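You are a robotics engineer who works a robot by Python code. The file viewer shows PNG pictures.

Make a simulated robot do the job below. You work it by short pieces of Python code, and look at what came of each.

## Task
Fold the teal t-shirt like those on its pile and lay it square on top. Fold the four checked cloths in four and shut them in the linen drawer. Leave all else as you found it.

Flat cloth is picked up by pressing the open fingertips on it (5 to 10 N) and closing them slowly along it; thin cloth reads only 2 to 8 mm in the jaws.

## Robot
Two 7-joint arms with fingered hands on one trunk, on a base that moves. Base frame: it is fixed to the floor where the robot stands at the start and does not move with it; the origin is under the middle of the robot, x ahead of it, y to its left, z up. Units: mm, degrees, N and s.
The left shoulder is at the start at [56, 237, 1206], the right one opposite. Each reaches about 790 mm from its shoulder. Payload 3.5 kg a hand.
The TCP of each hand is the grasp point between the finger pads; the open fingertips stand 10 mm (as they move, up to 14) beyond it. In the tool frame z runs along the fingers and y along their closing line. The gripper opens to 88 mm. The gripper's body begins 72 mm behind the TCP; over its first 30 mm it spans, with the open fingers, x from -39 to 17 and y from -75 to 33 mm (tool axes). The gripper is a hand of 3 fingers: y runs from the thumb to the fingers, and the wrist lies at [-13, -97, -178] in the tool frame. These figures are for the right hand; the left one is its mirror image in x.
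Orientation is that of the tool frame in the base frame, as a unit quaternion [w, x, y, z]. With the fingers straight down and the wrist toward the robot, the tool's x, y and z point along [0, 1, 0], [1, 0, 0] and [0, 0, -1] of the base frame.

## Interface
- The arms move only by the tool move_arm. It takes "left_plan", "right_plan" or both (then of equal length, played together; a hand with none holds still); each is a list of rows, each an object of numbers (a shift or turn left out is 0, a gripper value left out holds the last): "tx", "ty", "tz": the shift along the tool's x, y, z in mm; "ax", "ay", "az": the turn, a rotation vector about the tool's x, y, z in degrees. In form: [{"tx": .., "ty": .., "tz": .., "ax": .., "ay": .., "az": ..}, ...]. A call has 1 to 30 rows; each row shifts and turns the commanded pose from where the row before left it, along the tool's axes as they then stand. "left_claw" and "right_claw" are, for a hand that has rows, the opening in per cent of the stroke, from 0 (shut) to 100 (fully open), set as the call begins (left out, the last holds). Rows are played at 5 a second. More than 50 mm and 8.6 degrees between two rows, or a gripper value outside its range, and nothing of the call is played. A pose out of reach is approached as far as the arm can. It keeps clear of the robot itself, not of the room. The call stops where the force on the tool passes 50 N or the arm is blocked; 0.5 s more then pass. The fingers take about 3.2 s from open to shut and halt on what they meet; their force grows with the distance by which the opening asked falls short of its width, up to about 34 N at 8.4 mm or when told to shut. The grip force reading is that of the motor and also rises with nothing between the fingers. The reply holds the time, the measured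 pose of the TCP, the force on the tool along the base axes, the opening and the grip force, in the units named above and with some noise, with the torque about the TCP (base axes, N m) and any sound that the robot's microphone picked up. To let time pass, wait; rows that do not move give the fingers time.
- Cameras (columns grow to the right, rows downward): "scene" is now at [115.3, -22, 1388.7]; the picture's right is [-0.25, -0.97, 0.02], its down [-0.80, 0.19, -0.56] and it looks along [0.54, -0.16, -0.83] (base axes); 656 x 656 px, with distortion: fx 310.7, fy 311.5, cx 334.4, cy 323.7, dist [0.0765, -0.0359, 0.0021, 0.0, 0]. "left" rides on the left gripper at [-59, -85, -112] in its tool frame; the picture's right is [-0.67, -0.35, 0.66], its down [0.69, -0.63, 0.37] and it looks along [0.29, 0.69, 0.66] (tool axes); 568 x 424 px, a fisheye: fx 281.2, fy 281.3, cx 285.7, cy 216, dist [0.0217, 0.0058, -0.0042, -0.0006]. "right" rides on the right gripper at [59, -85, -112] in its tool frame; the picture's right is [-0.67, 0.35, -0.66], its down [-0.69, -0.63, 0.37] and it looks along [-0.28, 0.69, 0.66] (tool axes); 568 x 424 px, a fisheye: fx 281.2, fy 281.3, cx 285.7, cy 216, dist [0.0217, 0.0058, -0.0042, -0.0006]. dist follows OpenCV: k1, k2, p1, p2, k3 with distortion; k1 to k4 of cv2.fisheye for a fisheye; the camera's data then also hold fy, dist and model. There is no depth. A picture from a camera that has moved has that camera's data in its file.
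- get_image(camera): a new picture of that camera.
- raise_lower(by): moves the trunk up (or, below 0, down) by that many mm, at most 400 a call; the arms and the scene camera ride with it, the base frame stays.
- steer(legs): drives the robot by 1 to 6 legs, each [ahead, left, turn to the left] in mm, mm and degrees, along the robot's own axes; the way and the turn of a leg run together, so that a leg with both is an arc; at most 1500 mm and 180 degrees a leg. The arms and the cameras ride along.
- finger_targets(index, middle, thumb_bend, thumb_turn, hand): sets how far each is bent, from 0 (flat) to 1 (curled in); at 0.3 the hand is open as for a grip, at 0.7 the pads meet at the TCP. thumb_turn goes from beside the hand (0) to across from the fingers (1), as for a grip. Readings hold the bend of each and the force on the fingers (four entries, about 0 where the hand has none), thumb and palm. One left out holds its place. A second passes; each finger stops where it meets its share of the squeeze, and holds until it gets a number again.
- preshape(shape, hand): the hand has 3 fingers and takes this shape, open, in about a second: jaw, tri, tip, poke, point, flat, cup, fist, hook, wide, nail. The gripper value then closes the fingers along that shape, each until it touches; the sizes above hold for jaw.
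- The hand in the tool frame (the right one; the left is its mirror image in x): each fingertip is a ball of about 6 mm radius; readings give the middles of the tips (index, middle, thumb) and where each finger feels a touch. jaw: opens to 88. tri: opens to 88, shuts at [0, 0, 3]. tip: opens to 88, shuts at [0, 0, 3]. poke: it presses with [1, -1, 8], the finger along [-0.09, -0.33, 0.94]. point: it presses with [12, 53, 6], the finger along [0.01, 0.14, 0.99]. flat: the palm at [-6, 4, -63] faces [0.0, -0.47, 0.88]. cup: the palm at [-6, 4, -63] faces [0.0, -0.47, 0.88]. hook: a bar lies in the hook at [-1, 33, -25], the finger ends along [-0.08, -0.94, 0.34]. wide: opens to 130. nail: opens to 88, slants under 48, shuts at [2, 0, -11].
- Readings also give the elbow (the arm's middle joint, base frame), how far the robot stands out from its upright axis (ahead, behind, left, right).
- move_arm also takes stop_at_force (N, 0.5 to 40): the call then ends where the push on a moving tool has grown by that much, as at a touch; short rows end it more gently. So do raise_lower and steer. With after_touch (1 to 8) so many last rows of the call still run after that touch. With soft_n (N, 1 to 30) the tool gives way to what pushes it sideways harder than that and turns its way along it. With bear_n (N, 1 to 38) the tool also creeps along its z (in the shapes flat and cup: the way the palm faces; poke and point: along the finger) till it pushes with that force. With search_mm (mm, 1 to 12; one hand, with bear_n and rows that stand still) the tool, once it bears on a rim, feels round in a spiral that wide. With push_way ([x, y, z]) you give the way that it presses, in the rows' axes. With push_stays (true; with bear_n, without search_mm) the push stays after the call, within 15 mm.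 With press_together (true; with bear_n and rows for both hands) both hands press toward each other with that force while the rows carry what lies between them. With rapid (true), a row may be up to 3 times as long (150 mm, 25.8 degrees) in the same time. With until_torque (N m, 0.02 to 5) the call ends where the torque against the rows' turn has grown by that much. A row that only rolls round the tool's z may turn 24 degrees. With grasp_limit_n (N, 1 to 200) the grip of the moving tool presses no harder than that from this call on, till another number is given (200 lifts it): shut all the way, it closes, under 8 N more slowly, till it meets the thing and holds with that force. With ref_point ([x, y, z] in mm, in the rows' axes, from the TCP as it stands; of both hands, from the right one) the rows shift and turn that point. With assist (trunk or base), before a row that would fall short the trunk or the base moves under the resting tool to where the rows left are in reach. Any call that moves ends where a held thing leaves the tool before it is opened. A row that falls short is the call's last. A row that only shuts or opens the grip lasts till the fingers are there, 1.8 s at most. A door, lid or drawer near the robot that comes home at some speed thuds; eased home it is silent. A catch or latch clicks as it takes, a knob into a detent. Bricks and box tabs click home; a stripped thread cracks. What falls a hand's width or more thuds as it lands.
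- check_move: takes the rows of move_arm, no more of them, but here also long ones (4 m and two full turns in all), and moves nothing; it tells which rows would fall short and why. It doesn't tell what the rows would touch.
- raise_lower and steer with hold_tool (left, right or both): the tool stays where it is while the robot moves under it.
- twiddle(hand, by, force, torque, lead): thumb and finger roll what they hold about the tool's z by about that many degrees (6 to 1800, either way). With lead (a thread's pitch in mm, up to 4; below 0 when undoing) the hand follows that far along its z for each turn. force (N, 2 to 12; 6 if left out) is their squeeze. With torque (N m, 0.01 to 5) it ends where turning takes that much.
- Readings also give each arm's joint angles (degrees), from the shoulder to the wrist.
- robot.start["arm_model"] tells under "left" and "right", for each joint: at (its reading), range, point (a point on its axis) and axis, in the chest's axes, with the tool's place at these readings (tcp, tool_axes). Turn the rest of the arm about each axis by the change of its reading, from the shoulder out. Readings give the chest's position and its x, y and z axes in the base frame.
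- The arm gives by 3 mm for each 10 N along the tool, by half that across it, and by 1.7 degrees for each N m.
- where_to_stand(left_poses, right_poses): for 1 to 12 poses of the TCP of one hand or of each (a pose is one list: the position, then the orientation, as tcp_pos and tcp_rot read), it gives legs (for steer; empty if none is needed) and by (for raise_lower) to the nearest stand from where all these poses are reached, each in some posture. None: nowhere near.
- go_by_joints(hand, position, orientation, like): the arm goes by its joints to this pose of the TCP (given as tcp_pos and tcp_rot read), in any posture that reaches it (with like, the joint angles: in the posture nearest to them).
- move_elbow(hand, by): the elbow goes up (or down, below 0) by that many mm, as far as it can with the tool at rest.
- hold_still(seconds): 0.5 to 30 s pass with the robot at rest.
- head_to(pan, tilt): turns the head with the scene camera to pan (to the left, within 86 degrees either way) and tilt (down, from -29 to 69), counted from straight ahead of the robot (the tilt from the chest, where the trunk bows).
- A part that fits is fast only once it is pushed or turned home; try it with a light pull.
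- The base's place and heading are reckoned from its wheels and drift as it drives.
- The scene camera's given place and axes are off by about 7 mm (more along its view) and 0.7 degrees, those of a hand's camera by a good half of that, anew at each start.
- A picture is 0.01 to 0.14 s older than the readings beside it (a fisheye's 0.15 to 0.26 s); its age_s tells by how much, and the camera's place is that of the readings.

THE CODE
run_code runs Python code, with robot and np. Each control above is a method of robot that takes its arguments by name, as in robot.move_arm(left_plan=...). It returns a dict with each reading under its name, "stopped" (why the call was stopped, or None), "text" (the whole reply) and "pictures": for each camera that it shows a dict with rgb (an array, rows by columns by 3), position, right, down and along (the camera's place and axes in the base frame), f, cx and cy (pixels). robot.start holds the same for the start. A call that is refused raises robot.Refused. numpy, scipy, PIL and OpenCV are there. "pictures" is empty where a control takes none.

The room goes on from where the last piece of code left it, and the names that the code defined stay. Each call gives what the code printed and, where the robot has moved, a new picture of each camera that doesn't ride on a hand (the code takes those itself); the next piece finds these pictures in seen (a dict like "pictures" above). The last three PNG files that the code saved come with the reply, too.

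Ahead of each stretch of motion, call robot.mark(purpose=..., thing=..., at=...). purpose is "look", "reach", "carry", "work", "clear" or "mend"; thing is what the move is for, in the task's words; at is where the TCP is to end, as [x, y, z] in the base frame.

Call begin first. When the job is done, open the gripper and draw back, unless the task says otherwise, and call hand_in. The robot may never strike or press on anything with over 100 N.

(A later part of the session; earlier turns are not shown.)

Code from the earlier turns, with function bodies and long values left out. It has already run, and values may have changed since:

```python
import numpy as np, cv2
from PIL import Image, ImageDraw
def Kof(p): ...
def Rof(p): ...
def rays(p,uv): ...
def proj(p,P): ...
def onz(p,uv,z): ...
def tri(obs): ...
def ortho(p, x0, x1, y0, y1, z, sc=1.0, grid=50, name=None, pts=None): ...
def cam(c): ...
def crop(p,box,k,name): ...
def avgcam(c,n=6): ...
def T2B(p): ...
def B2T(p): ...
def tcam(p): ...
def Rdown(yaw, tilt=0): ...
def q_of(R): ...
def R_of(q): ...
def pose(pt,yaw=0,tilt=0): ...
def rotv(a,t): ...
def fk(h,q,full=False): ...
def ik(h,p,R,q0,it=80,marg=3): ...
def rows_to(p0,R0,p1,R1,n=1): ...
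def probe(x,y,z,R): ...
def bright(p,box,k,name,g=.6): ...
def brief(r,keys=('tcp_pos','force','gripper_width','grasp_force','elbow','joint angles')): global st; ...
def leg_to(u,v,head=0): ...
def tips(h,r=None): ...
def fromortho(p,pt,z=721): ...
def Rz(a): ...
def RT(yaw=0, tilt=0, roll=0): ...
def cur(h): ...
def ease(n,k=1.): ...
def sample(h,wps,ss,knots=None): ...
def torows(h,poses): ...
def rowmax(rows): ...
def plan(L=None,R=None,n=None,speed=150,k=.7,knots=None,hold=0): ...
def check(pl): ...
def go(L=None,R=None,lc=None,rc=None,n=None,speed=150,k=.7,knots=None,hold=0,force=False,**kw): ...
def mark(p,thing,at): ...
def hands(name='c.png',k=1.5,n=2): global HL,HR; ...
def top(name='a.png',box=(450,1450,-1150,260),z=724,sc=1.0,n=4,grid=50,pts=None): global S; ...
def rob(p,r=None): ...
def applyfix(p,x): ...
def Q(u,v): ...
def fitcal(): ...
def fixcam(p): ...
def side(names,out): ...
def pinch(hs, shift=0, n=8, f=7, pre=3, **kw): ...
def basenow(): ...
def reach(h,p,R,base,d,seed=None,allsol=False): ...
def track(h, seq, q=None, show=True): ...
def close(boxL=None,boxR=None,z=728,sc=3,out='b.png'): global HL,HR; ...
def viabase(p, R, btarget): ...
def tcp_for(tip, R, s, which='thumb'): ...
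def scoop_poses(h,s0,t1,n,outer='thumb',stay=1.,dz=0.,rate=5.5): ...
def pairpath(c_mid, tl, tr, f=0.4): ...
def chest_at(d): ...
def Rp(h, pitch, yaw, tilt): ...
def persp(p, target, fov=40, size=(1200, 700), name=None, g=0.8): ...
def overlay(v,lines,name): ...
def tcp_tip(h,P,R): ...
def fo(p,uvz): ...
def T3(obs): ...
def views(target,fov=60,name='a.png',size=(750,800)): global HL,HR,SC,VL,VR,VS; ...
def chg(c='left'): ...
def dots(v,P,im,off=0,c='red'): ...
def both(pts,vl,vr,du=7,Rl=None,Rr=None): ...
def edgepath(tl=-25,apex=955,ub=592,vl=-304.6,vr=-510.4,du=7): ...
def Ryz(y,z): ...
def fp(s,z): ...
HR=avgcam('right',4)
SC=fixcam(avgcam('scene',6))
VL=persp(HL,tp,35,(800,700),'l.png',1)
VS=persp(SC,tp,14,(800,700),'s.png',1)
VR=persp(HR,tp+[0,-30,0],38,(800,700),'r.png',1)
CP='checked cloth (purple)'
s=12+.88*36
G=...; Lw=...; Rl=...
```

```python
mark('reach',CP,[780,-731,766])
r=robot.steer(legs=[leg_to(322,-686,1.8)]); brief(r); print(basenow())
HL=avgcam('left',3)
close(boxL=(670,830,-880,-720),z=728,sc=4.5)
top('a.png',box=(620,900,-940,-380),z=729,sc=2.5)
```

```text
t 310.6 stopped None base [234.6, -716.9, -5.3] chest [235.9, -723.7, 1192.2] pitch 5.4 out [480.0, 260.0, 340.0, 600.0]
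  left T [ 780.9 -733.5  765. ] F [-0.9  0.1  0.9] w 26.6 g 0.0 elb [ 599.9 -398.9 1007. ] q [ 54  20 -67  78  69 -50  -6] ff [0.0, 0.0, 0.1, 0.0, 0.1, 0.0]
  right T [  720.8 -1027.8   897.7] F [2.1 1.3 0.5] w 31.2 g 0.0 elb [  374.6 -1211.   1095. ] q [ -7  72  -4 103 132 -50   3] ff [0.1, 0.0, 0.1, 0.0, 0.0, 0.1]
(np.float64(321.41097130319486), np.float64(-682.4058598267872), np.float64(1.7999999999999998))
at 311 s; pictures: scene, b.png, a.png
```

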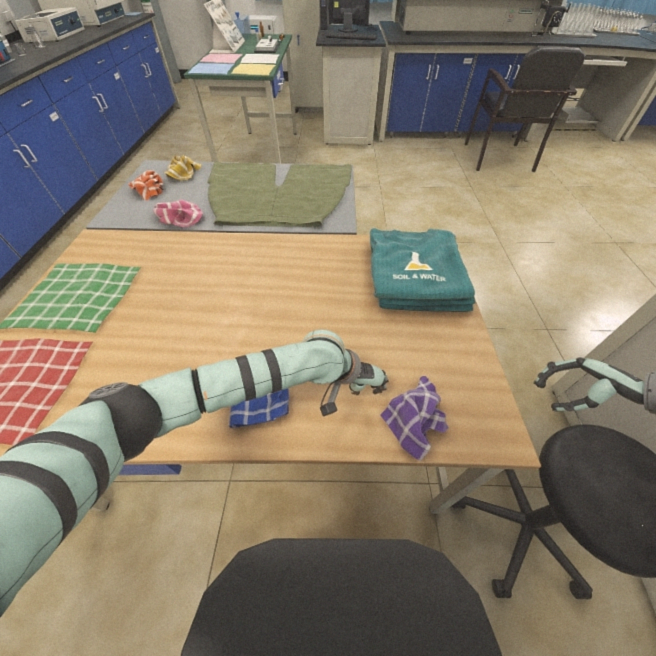

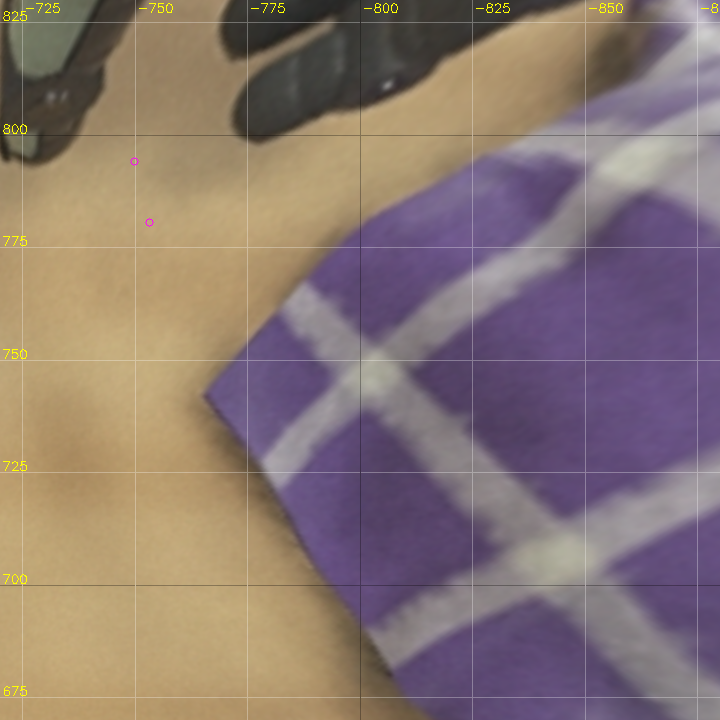

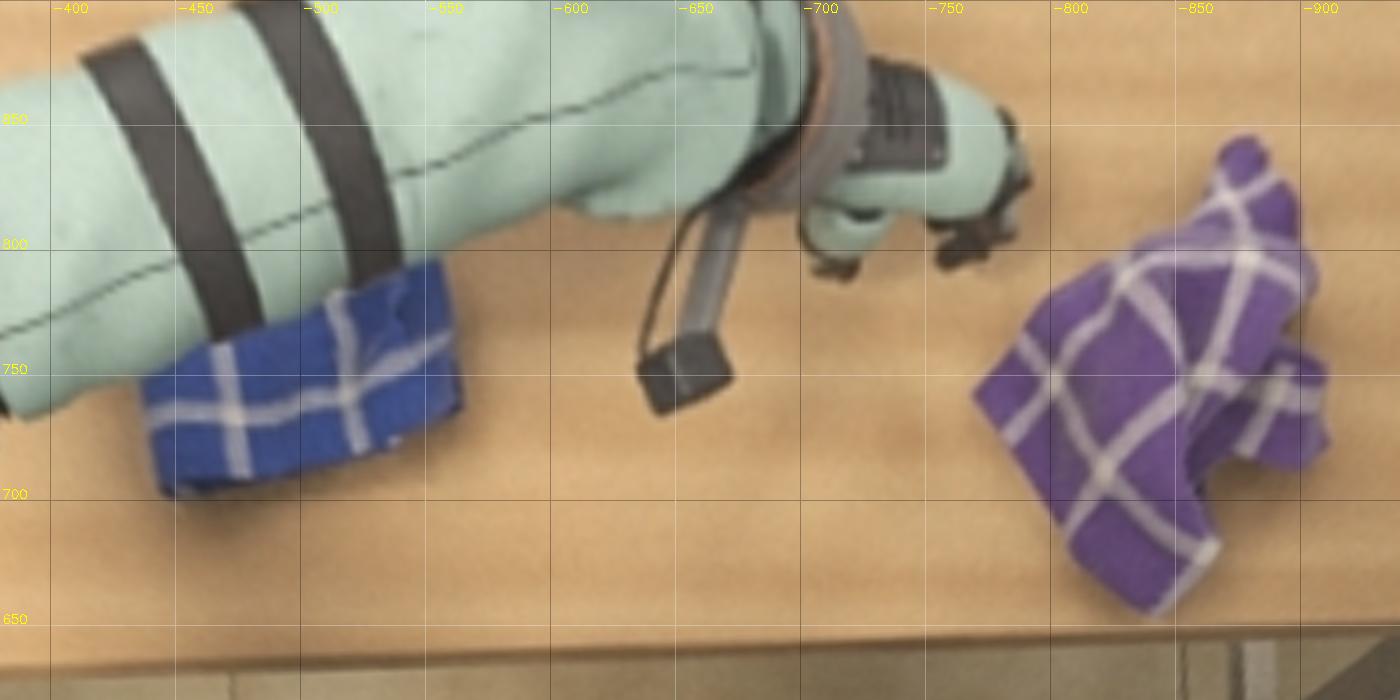

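```python
Rl=RT(-86,4,6); s=12+.88*37
G=tcp_for([742.5,-775,733],Rl,s,'thumb'); print(G)
mark('reach',CP,G)
go(L=[(G+[6,14,32],Rl),(G,Rl)],lc=37,speed=90)
print(B2T(tips('left')))
close(boxL=(680,820,-860,-720),z=728,sc=4.5)
hands('c.png')
```

```text
[ 743.8 -797.   737. ]
t 312.2 stopped None base [234.7, -716.8, -5.3] chest [236.0, -721.5, 1192.2] pitch 5.4 out [460.0, 260.0, 310.0, 600.0]
  left T [ 743.4 -794.9  737.2] F [-1.   0.6 -0.9] w 31.2 g 0.1 elb [ 590.6 -445.4  990. ] q [ 52  10 -70  69  74 -44 -20] ff [0.0, 0.0, 0.0, 0.0, 0.0, 0.0]
  right T [  720.7 -1026.    898.6] F [ 1.3  0.9 -0.2] w 31.2 g 0.0 elb [  374.6 -1211.   1095. ] q [ -7  72  -4 103 132 -50   3] ff [0.1, 0.0, 0.0, 0.1, 0.0, 0.0]
  >> left joints allow a turn about the tool's z of: [50.0, -60.0]
[[ 740.8 -817.4  735.3]
 [ 754.5 -815.7  736.6]
 [ 741.9 -772.3  732.8]]
at 312 s; pictures: scene, b.png, c.png
```

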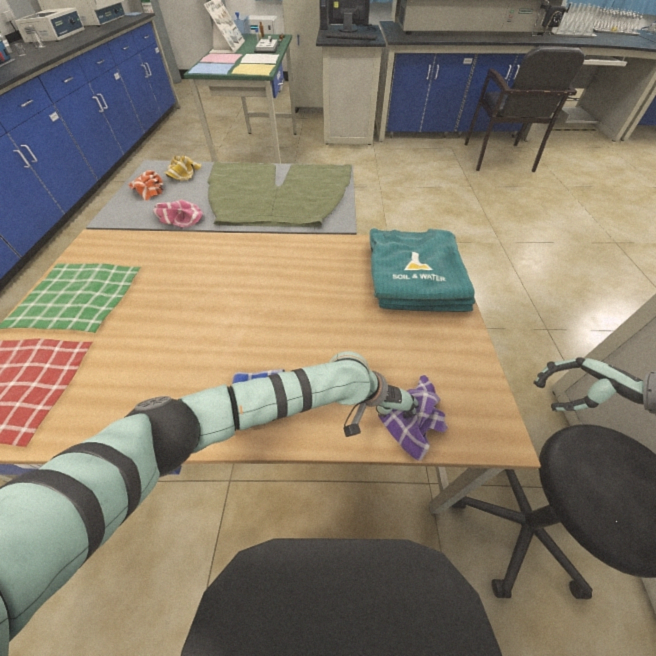

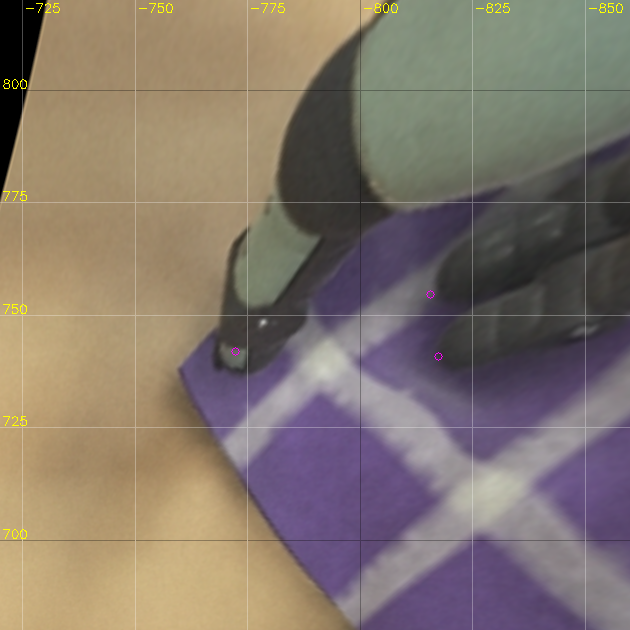

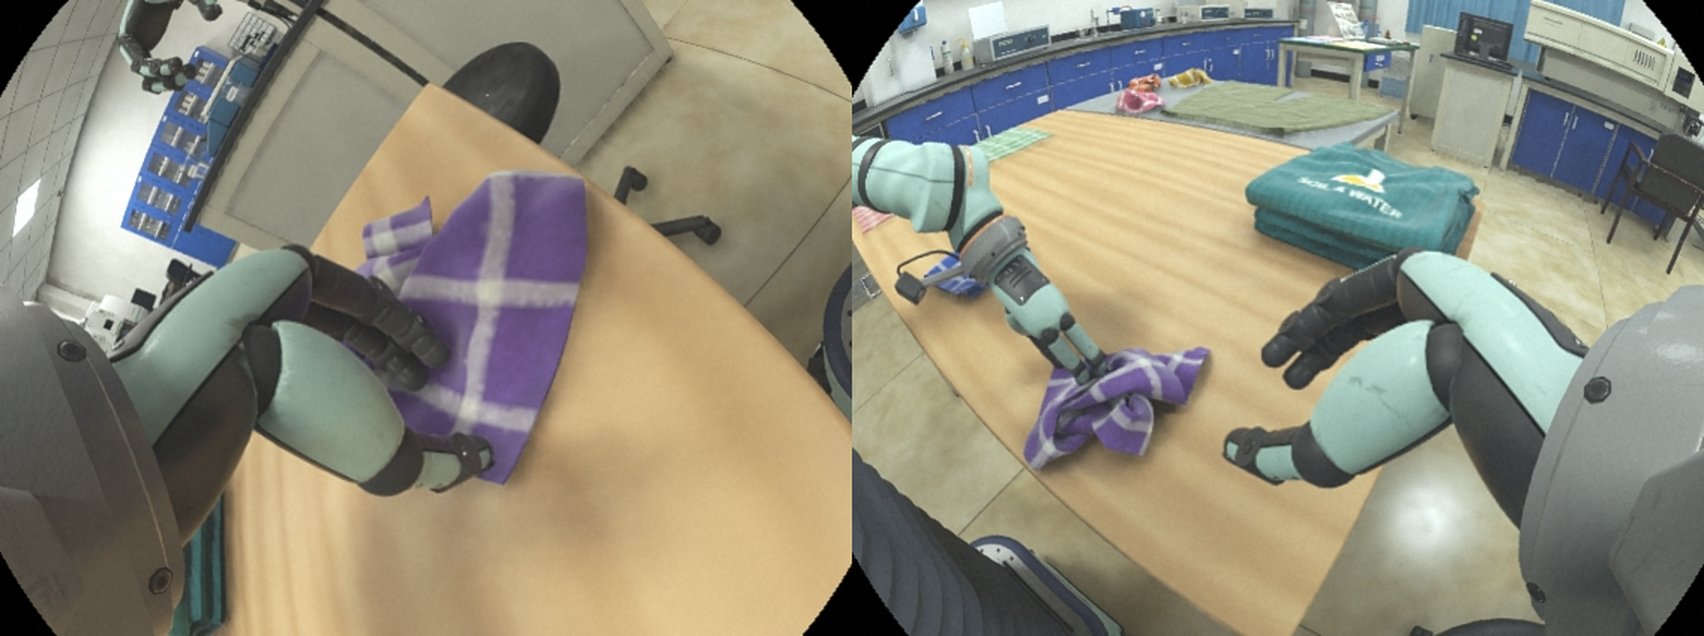

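```python
pinch(['left'],shift=13,n=8,f=8,pre=4)
p0=cur('left')[0]
Lw=[(p0+[4,4,45],RT(-82,3,4)),([765,-760,900],RT(-60,2,-12)),([775,-690,1075],RT(-30,0,-35))]
Rw=[([722,-1020,898],RT(12,0,42)),([728,-985,892],RT(12,0,44)),([735,-885,885],RT(12,0,48))]
mark('work',CP,Lw[-1][0])
go(L=Lw,R=Rw,speed=115,knots=[0,.16,.52,1],hold=3)
hands('c.png')
```

```text
t 313.2 stopped None base [234.6, -716.8, -5.3] chest [234.8, -721.0, 1192.3] pitch 5.4 out [460.0, 260.0, 310.0, 600.0]
  left T [ 744.3 -795.3  732.2] F [-1.4  0.9  8.1] w 31.7 g 0.0 elb [ 589.1 -449.6  989. ] q [ 52  10 -70  67  75 -43 -22] ff [0.0, 0.0, 0.1, 0.0, 0.7, 0.0]
  right T [  720.2 -1025.8   898.8] F [ 1.3  0.8 -0.4] w 31.2 g 0.0 elb [  375.5 -1210.9  1095. ] q [ -7  72  -4 103 132 -50   3] ff [0.1, 0.0, 0.0, 0.1, 0.1, 0.0]
  >> left_mean force: [-0.36, 0.62, 3.89]
  >> left_touch: [-, -, [-3.4, -26.6, 9.3]]
  >> right_mean force: [1.35, 0.67, -0.29]
  >> left joints allow a turn about the tool's z of: [50.0, -60.0]
t 315.6 stopped None base [234.6, -716.8, -5.3] chest [234.8, -721.1, 1192.3] pitch 5.4 out [460.0, 260.0, 300.0, 600.0]
  left T [ 745.7 -808.9  732.7] F [-0.   1.7  8.8] w 0.0 g 15.4 elb [ 589.7 -462.7  991. ] q [ 53   7 -70  64  76 -43 -23] ff [0.1, 0.0, 0.1, 0.0, 0.0, 0.1]
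  right T [  720.1 -1026.    898.8] F [ 1.2  0.9 -0.4] w 31.2 g 0.0 elb [  375.5 -1210.9  1095. ] q [ -7  72  -4 103 132 -50   3] ff [0.0, 0.1, 0.0, 0.1, 0.0, 0.0]
  >> left joints allow a turn about the tool's z of: [40.0, -60.0]
t 319.5 stopped None base [234.6, -716.8, -5.3] chest [236.6, -720.4, 1192.2] pitch 5.5 out [510.0, 260.0, 440.0, 580.0]
  left T [ 775.  -690.6 1072.2] F [-2.5 -2.9 -0.5] w 0.0 g 14.7 elb [ 624.5 -297.1 1128. ] q [ 68  44 -47 110  96 -70  72] ff [0.0, 0.1, 0.0, 0.0, 0.0, 0.0]
  right T [ 736.  -884.4  884.8] F [ 0.2 -0.4  1.3] w 31.2 g 0.0 elb [  429.4 -1190.1  1058. ] q [  9  66 -26 113 102 -34  28] ff [0.1, 0.0, 0.0, 0.0, 0.0, 0.1]
  >> left_mean force: [-2.66, -2.27, -0.41]
  >> right_mean force: [0.43, -0.34, 1.18]
  >> left joints allow a turn about the tool's z of: [100.0, -110.0]
  >> right joints allow a turn about the tool's z of: [0.0, -90.0]
at 320 s; pictures: scene, c.png
```

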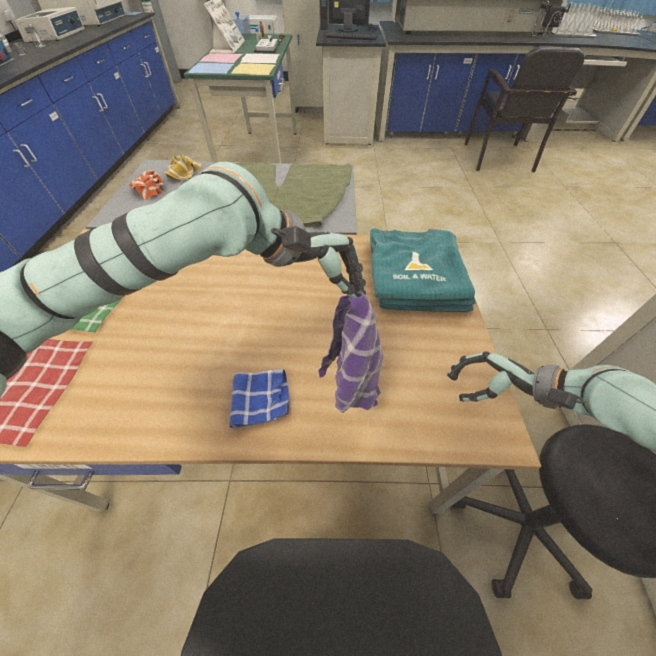

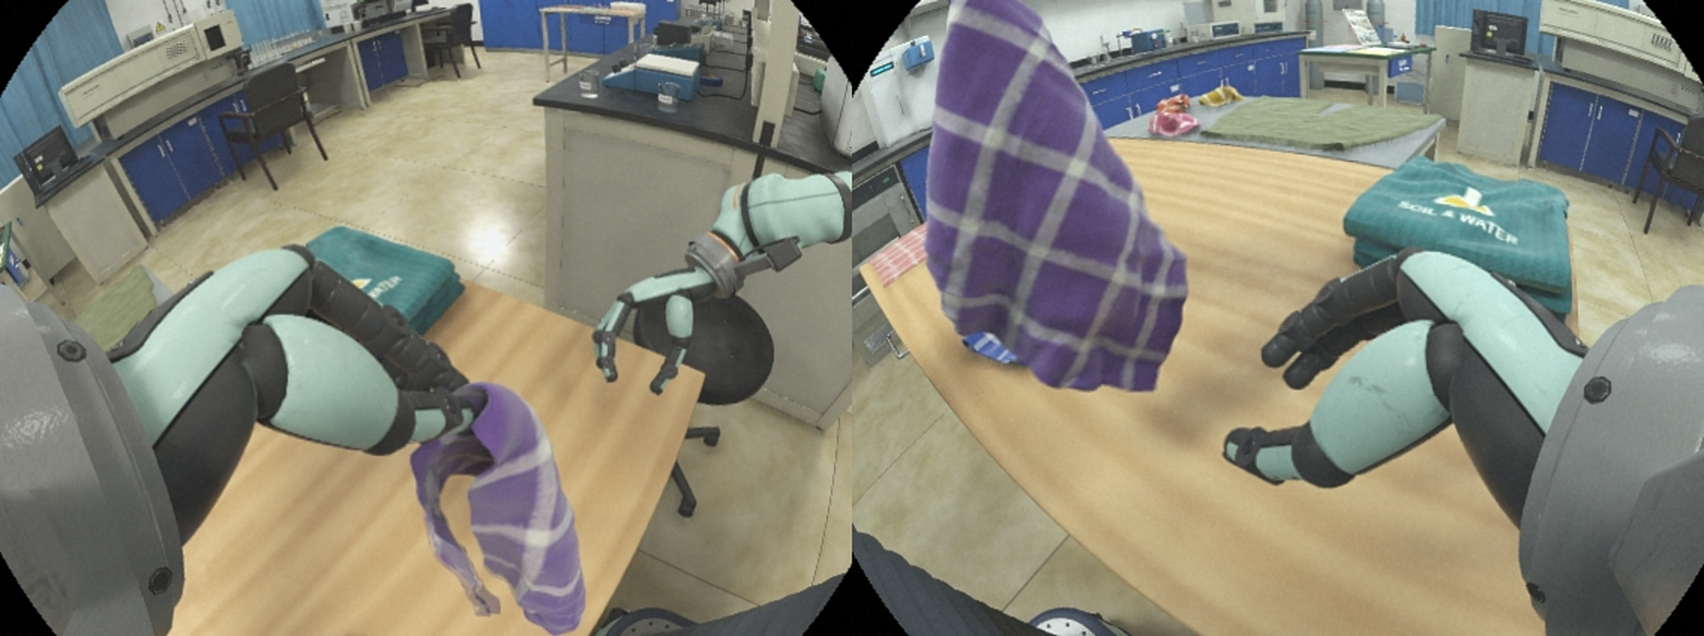

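```python
brief(robot.hold_still(seconds=1.5))
def views3(tp,fs=33,fl=50,fr=60):
    global SC,HL,HR,VS,VL,VR
    SC=fixcam(avgcam('scene',3)); HL=avgcam('left',2); HR=avgcam('right',2)
    VS=persp(SC,tp,fs,(750,800),'s.png',.85); VR=persp(HR,tp,fr,(750,800),'r.png',.85); VL=persp(HL,tp,fl,(750,800),'l.png',.85); side(['s.png','r.png'],'a.png')
    Image.open('l.png').save('b.png')
views3([765,-690,890])
```

```text
t 323.6 stopped None base [234.7, -716.8, -5.3] chest [236.6, -720.4, 1192.2] pitch 5.5 out [510.0, 260.0, 440.0, 580.0]
  left T [ 774.9 -690.7 1072. ] F [-2.4 -2.9 -0.5] w 0.0 g 14.8 elb [ 625.5 -297.  1128. ] q [ 68  44 -47 110  96 -70  72] ff [0.1, 0.0, 0.0, 0.0, 0.0, 0.1]
  right T [ 735.9 -884.5  884.8] F [ 0.1 -0.3  1.3] w 31.2 g 0.1 elb [  429.4 -1190.1  1058. ] q [  9  66 -26 113 102 -34  28] ff [0.0, 0.0, 0.0, 0.0, 0.1, 0.1]
  >> left_mean force: [-2.71, -2.59, -0.5]
  >> right_mean force: [0.16, -0.31, 1.31]
at 324 s; pictures: scene, l.png, a.png, b.png
```

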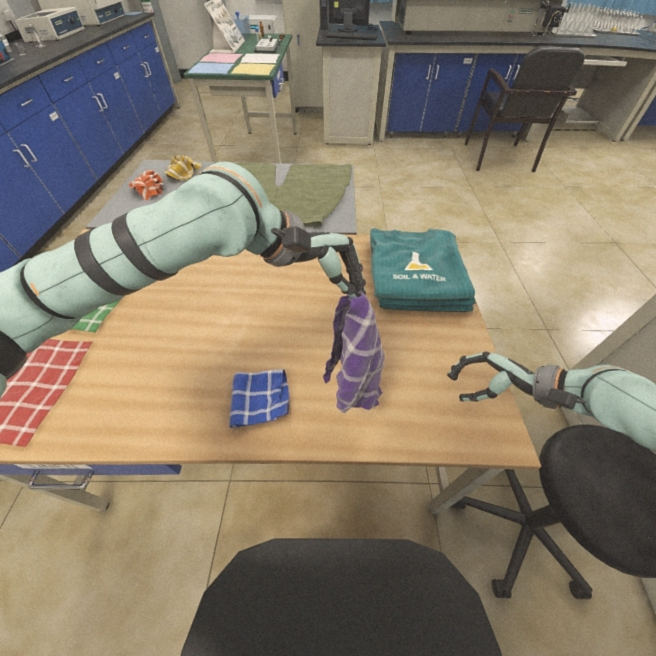

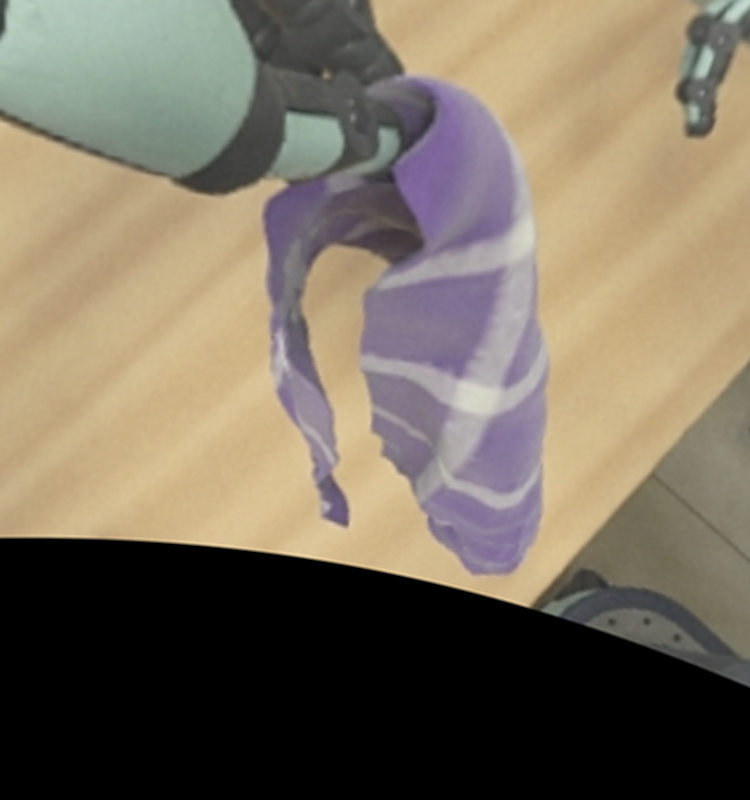

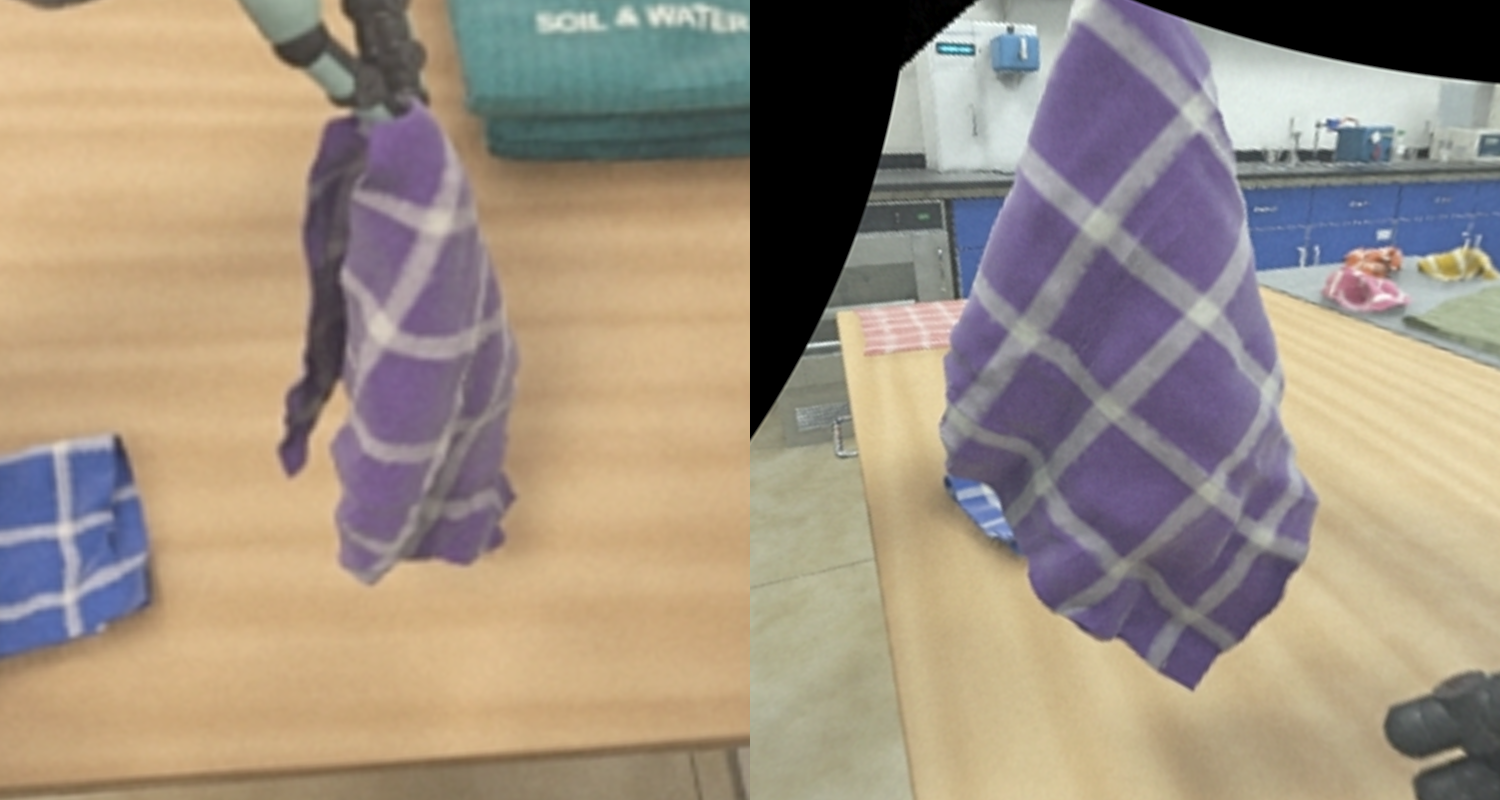

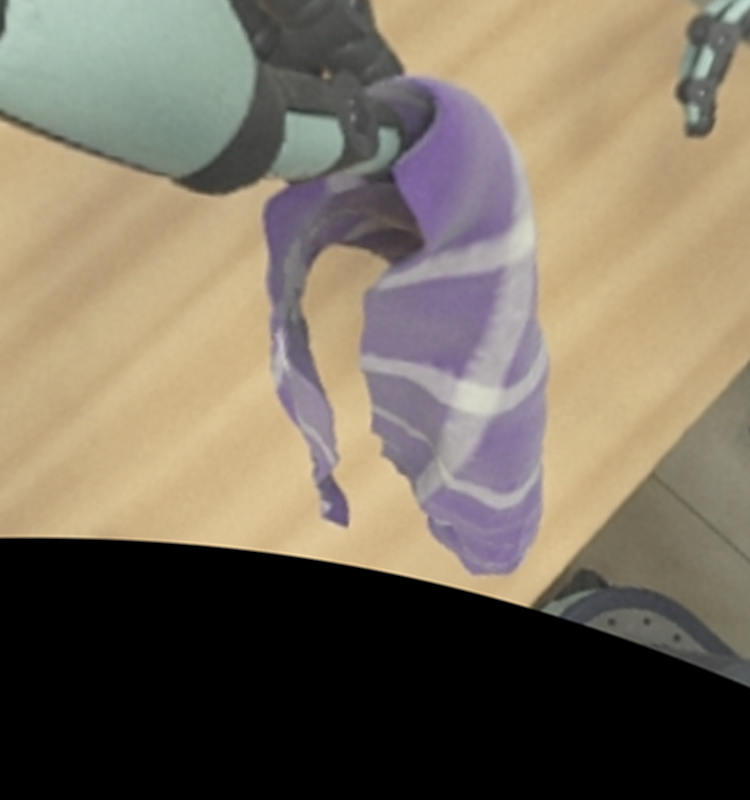

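```python
B=T3([(VS,(292,475)),(VL,(346,526))])
N1=T3([(VS,(372,583)),(VR,(1062-750,615))])
N2=T3([(VS,(380,330)),(VR,(1100-750,225)),(VL,(483,398))])
N3=T3([(VS,(352,420)),(VR,(1025-750,333))])
N4=T3([(VS,(503,545)),(VR,(1195-750,688))])
N5=T3([(VS,(432,468)),(VR,(1110-750,410))])
views3([715,-675,850],18,28,36)
```

```text
[ 739.7 -649.3  866. ] [0.7 0.7]
[ 728.4 -686.6  773.1] [3.5 3.5]
[ 741.4 -696.7  971.9] [ 7.   9.7 12.7]
[ 727.2 -678.8  925.9] [4.8 4.8]
[ 757.9 -758.6  774.5] [13.1 13.1]
[ 738.2 -715.6  893.3] [10.7 10.7]
at 324 s; pictures: l.png, a.png, b.png
```

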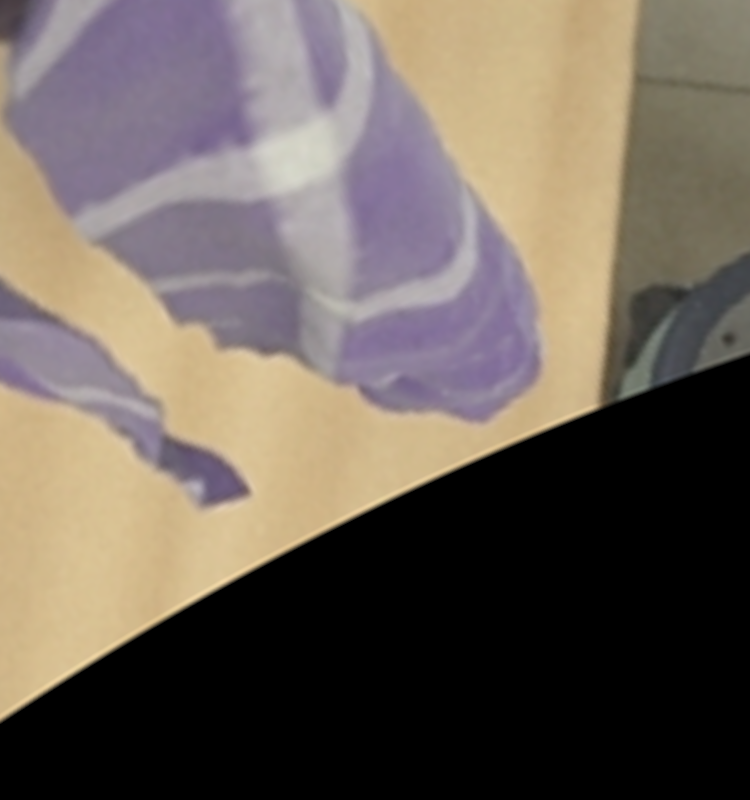

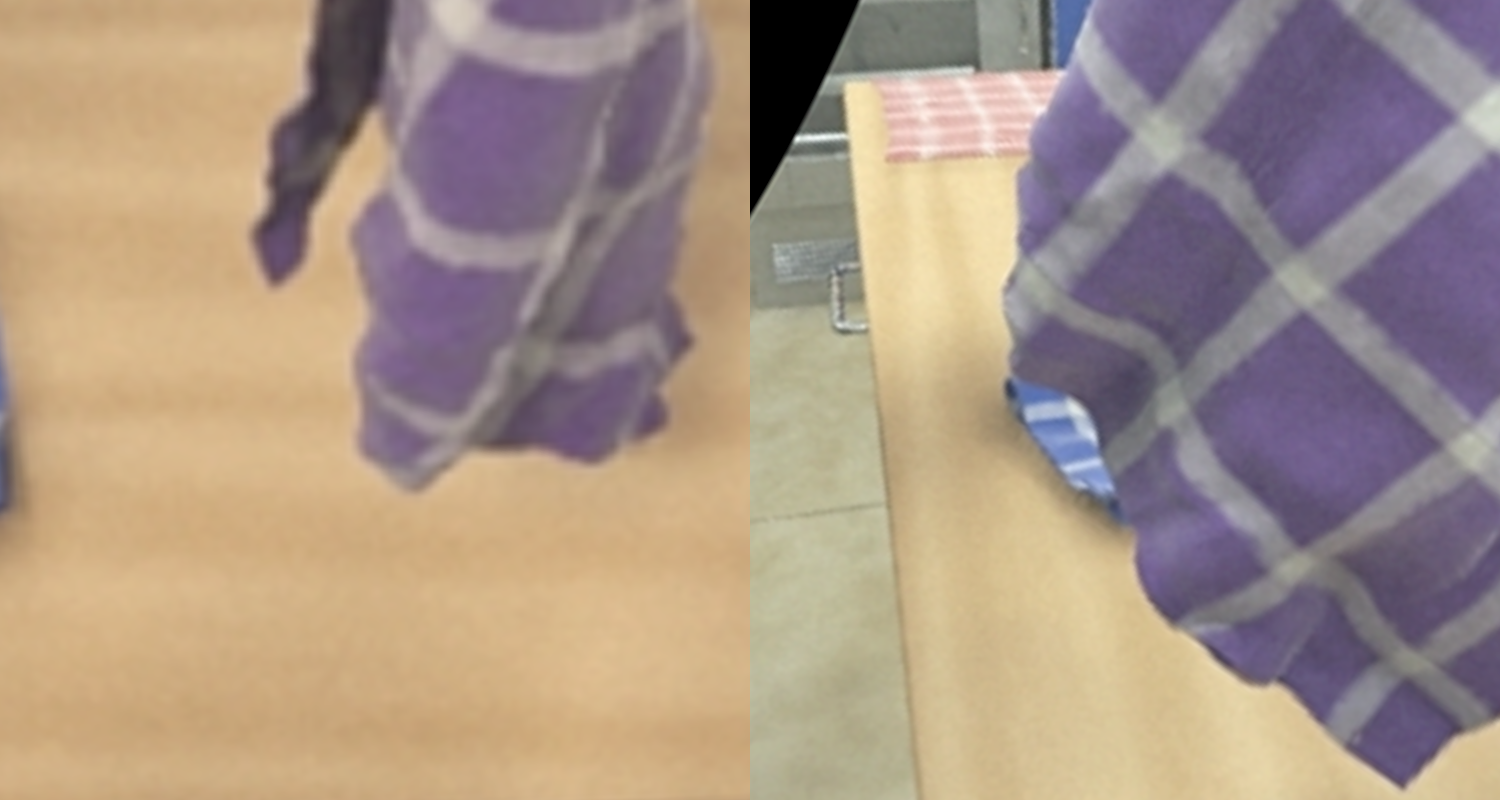

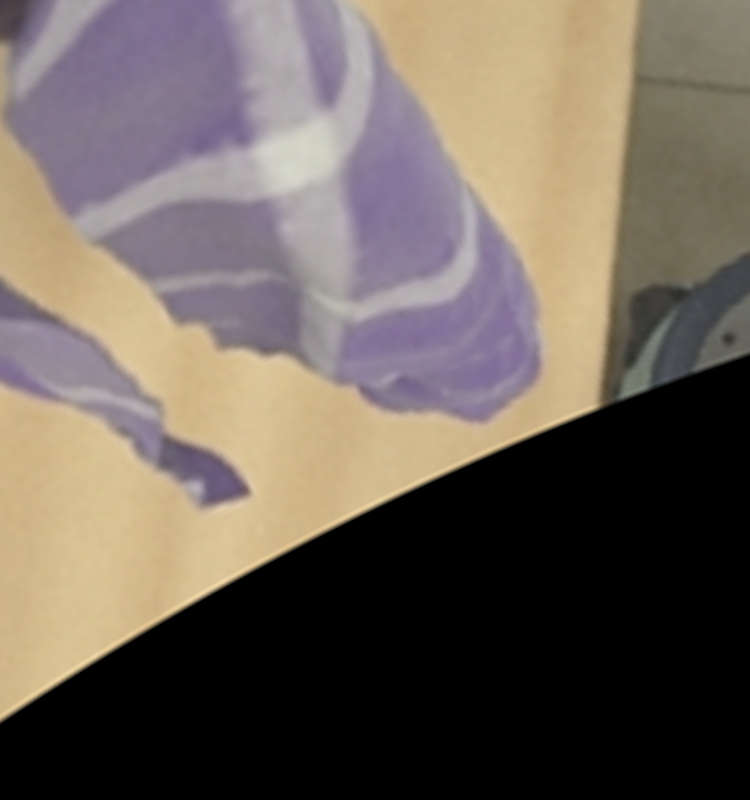

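```python
X5=T3([(VS,(400,180)),(VR,(1030-750,290))])
X4=T3([(VS,(462,20)),(VR,(1165-750,145))])
X4b=T3([(VL,(325,318)),(VR,(1165-750,145))])
X25=T3([(VS,(545,250)),(VR,(1170-750,410))])
X35=T3([(VS,(465,425)),(VR,(1305-750,565))])
B=T3([(VS,(277,287)),(VL,(250,493))])
def ray(v,px):
    d=v['along']+v['right']*(px[0]-v['cx'])/v['f']+v['down']*(px[1]-v['cy'])/v['f']; return B2T(v['position']),B2T(d/np.linalg.norm(d))
for px in [(220,348),(215,323),(165,288),(325,375)]:
    o,d=ray(VL,px); print(px,[(np.round(o+d*t),round(np.linalg.norm(o+d*t-cur('left')[0]))) for t in (300,330,360)])
for px in [(1010,340),(1005,290)]:
    o,d=ray(VR,(px[0]-750,px[1])); print(px,[(np.round(o+d*t)) for t in (290,310,330,350)])
```

```text
[ 713.2 -684.3  905.3] [28.7 28.7]
[ 739.9 -693.3  939.4] [23.5 23.5]
[ 724.5 -680.5  922.1] [0.8 0.8]
[ 728.5 -717.3  877.2] [13.3 13.3]
[ 748.2 -700.1  799.8] [14.4 14.4]
[ 739.3 -649.4  864.3] [0.5 0.5]
(220, 348) [(array([ 746., -675.,  903.]), 173), (array([ 750., -679.,  873.]), 201), (array([ 753., -683.,  844.]), 230)]
(215, 323) [(array([ 748., -680.,  904.]), 171), (array([ 752., -684.,  874.]), 199), (array([ 755., -688.,  845.]), 228)]
(165, 288) [(array([ 758., -685.,  906.]), 167), (array([ 763., -690.,  877.]), 196), (array([ 768., -695.,  848.]), 225)]
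(325, 375) [(array([ 725., -673.,  900.]), 180), (array([ 726., -677.,  871.]), 208), (array([ 728., -680.,  841.]), 236)]
(1010, 340) [array([ 684., -685.,  876.]), array([ 685., -667.,  867.]), array([ 687., -649.,  859.]), array([ 688., -631.,  850.])]
(1005, 290) [array([ 684., -680.,  887.]), array([ 685., -662.,  879.]), array([ 687., -643.,  871.]), array([ 688., -625.,  863.])]
at 324 s; pictures: none, as the robot has not moved
```

```python
X4=T3([(VL,(325,318)),(VR,(1165-750,145)),(VS,(400,180))])
X5=T3([(VS,(360,375)),(VR,(1030-750,290))])
X24=T3([(VS,(545,250)),(VR,(1305-750,290))])
X25=T3([(VS,(465,425)),(VR,(1170-750,410))])
N=T3([(VS,(415,490)),(VR,(1070-750,395))])
N=T3([(VS,(360,450)),(VR,(1010-750,375))])
for px in [(355,235),(365,300),(358,370),(360,450)]:
    o,d=ray(VS,px); print(px,[(np.round(o+d*t),round(np.linalg.norm(o+d*t-cur('left')[0]))) for t in (540,560,580,600)])
```

```text
[ 727.  -680.4  925.2] [2.  4.6 6.2]
[ 696.4 -672.3  886.8] [6.5 6.5]
[ 742.  -716.5  894.4] [7. 7.]
[ 714.9 -697.5  855. ] [8.1 8.1]
[ 693.5 -684.8  856.1] [5.5 5.5]
[ 689.2 -672.4  862.3] [5.6 5.6]
(355, 235) [(array([ 722., -670.,  922.]), 161), (array([ 732., -670.,  904.]), 174), (array([ 742., -670.,  887.]), 189), (array([ 752., -669.,  870.]), 205)]
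(365, 300) [(array([ 709., -673.,  914.]), 172), (array([ 718., -673.,  897.]), 185), (array([ 728., -672.,  879.]), 199), (array([ 737., -672.,  862.]), 214)]
(358, 370) [(array([ 695., -671.,  907.]), 184), (array([ 704., -671.,  889.]), 197), (array([ 713., -671.,  871.]), 211), (array([ 722., -671.,  853.]), 226)]
(360, 450) [(array([ 678., -672.,  899.]), 199), (array([ 687., -672.,  881.]), 211), (array([ 695., -672.,  863.]), 225), (array([ 703., -671.,  845.]), 239)]
at 324 s; pictures: none, as the robot has not moved
```

```python
Lw=[([805,-680,1072],RT(32,-8,-35))]
mark('work',CP,Lw[-1][0])
go(L=Lw,n=12,k=1,hold=8)
brief(robot.hold_still(seconds=1.0))
views3([775,-700,880],26,40,50)
```

```text
t 327.7 stopped None base [234.7, -716.8, -5.3] chest [236.7, -720.7, 1191.6] pitch 5.5 out [510.0, 260.0, 390.0, 590.0]
  left T [ 805.6 -679.5 1072.5] F [-1.2 -0.1  0. ] w 0.0 g 15.1 elb [ 655.3 -341.6 1179. ] q [  82   40  -61  118   82 -111  170] ff [0.0, 0.0, 0.0, 0.0, 0.0, 0.0]
  right T [ 735.9 -884.7  884.7] F [ 0.  -0.2  1.3] w 31.2 g 0.0 elb [  429.4 -1190.1  1058. ] q [  9  66 -26 113 102 -34  28] ff [0.0, 0.0, 0.0, 0.0, 0.0, 0.0]
  >> left_mean force: [-1.21, -0.03, 0.1]
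  >> right_mean force: [0.02, -0.28, 1.3]
  >> left joints allow a turn about the tool's z of: [360.0, 0.0]
t 328.8 stopped None base [234.7, -716.8, -5.3] chest [236.7, -720.7, 1191.6] pitch 5.5 out [510.0, 260.0, 390.0, 590.0]
  left T [ 805.6 -679.5 1072.5] F [-1.3 -0.1 -0.1] w 0.0 g 14.6 elb [ 655.3 -341.6 1179. ] q [  82   40  -61  118   82 -111  170] ff [0.0, 0.0, 0.0, 0.0, 0.0, 0.0]
  right T [ 735.9 -884.7  884.7] F [ 0.  -0.3  1.3] w 31.2 g 0.1 elb [  429.4 -1190.1  1058. ] q [  9  66 -26 113 102 -34  28] ff [0.0, 0.0, 0.1, 0.1, 0.0, 0.1]
  >> left_mean force: [-1.24, 0.02, 0.0]
  >> right_mean force: [0.04, -0.28, 1.3]
at 329 s; pictures: scene, l.png, a.png, b.png
```

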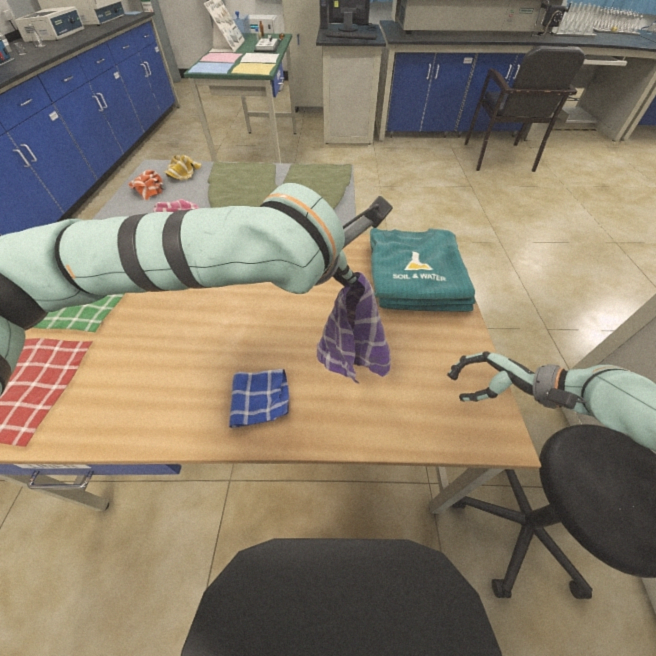

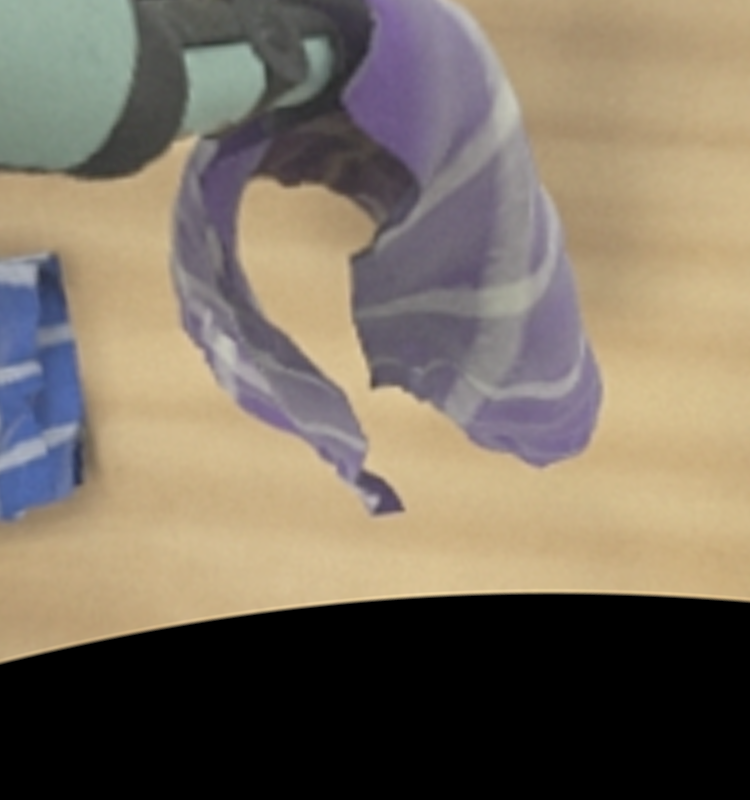

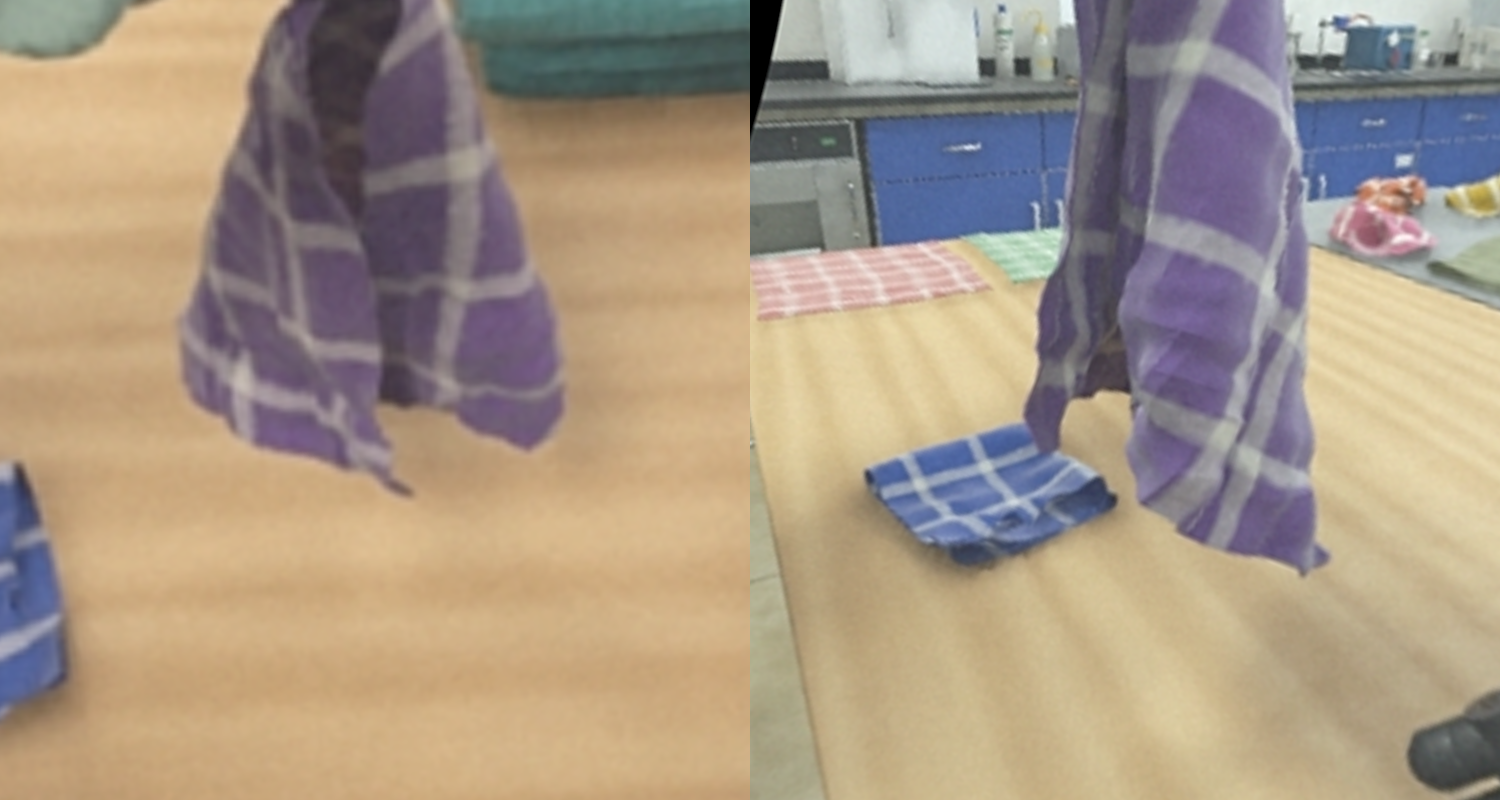

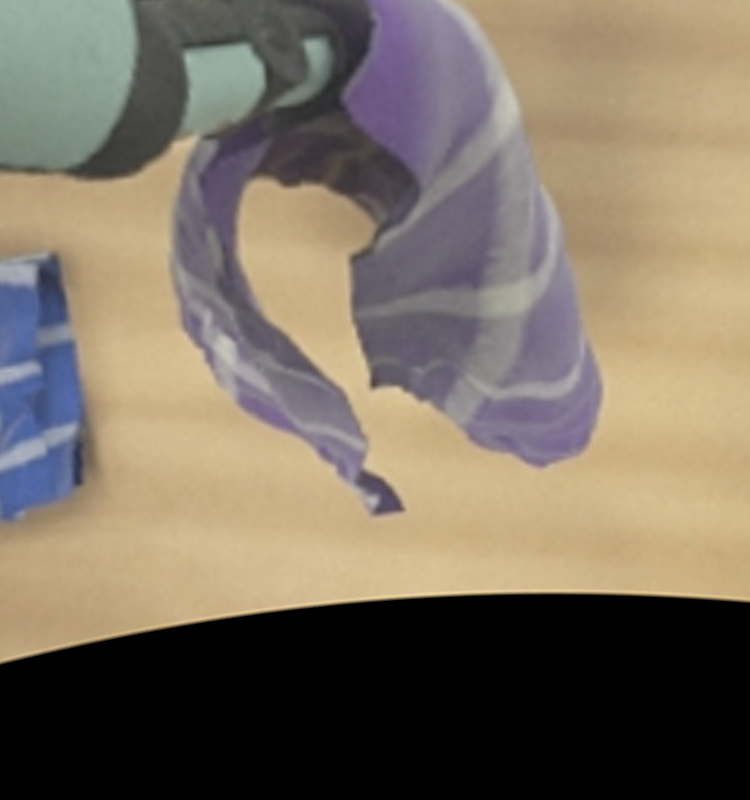

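```python
B=T3([(VS,(412,494)),(VL,(404,511)),(VR,(1052-750,452))])
N=T3([(VS,(532,448)),(VL,(540,466)),(VR,(1140-750,500))])
views3(B+[12,5,12],11,18,22)
```

```text
[ 740.5 -711.6  871. ] [1.1 0.4 1.3]
[ 755.8 -755.6  872.6] [1.5 2.1 1.5]
at 329 s; pictures: l.png, a.png, b.png
```

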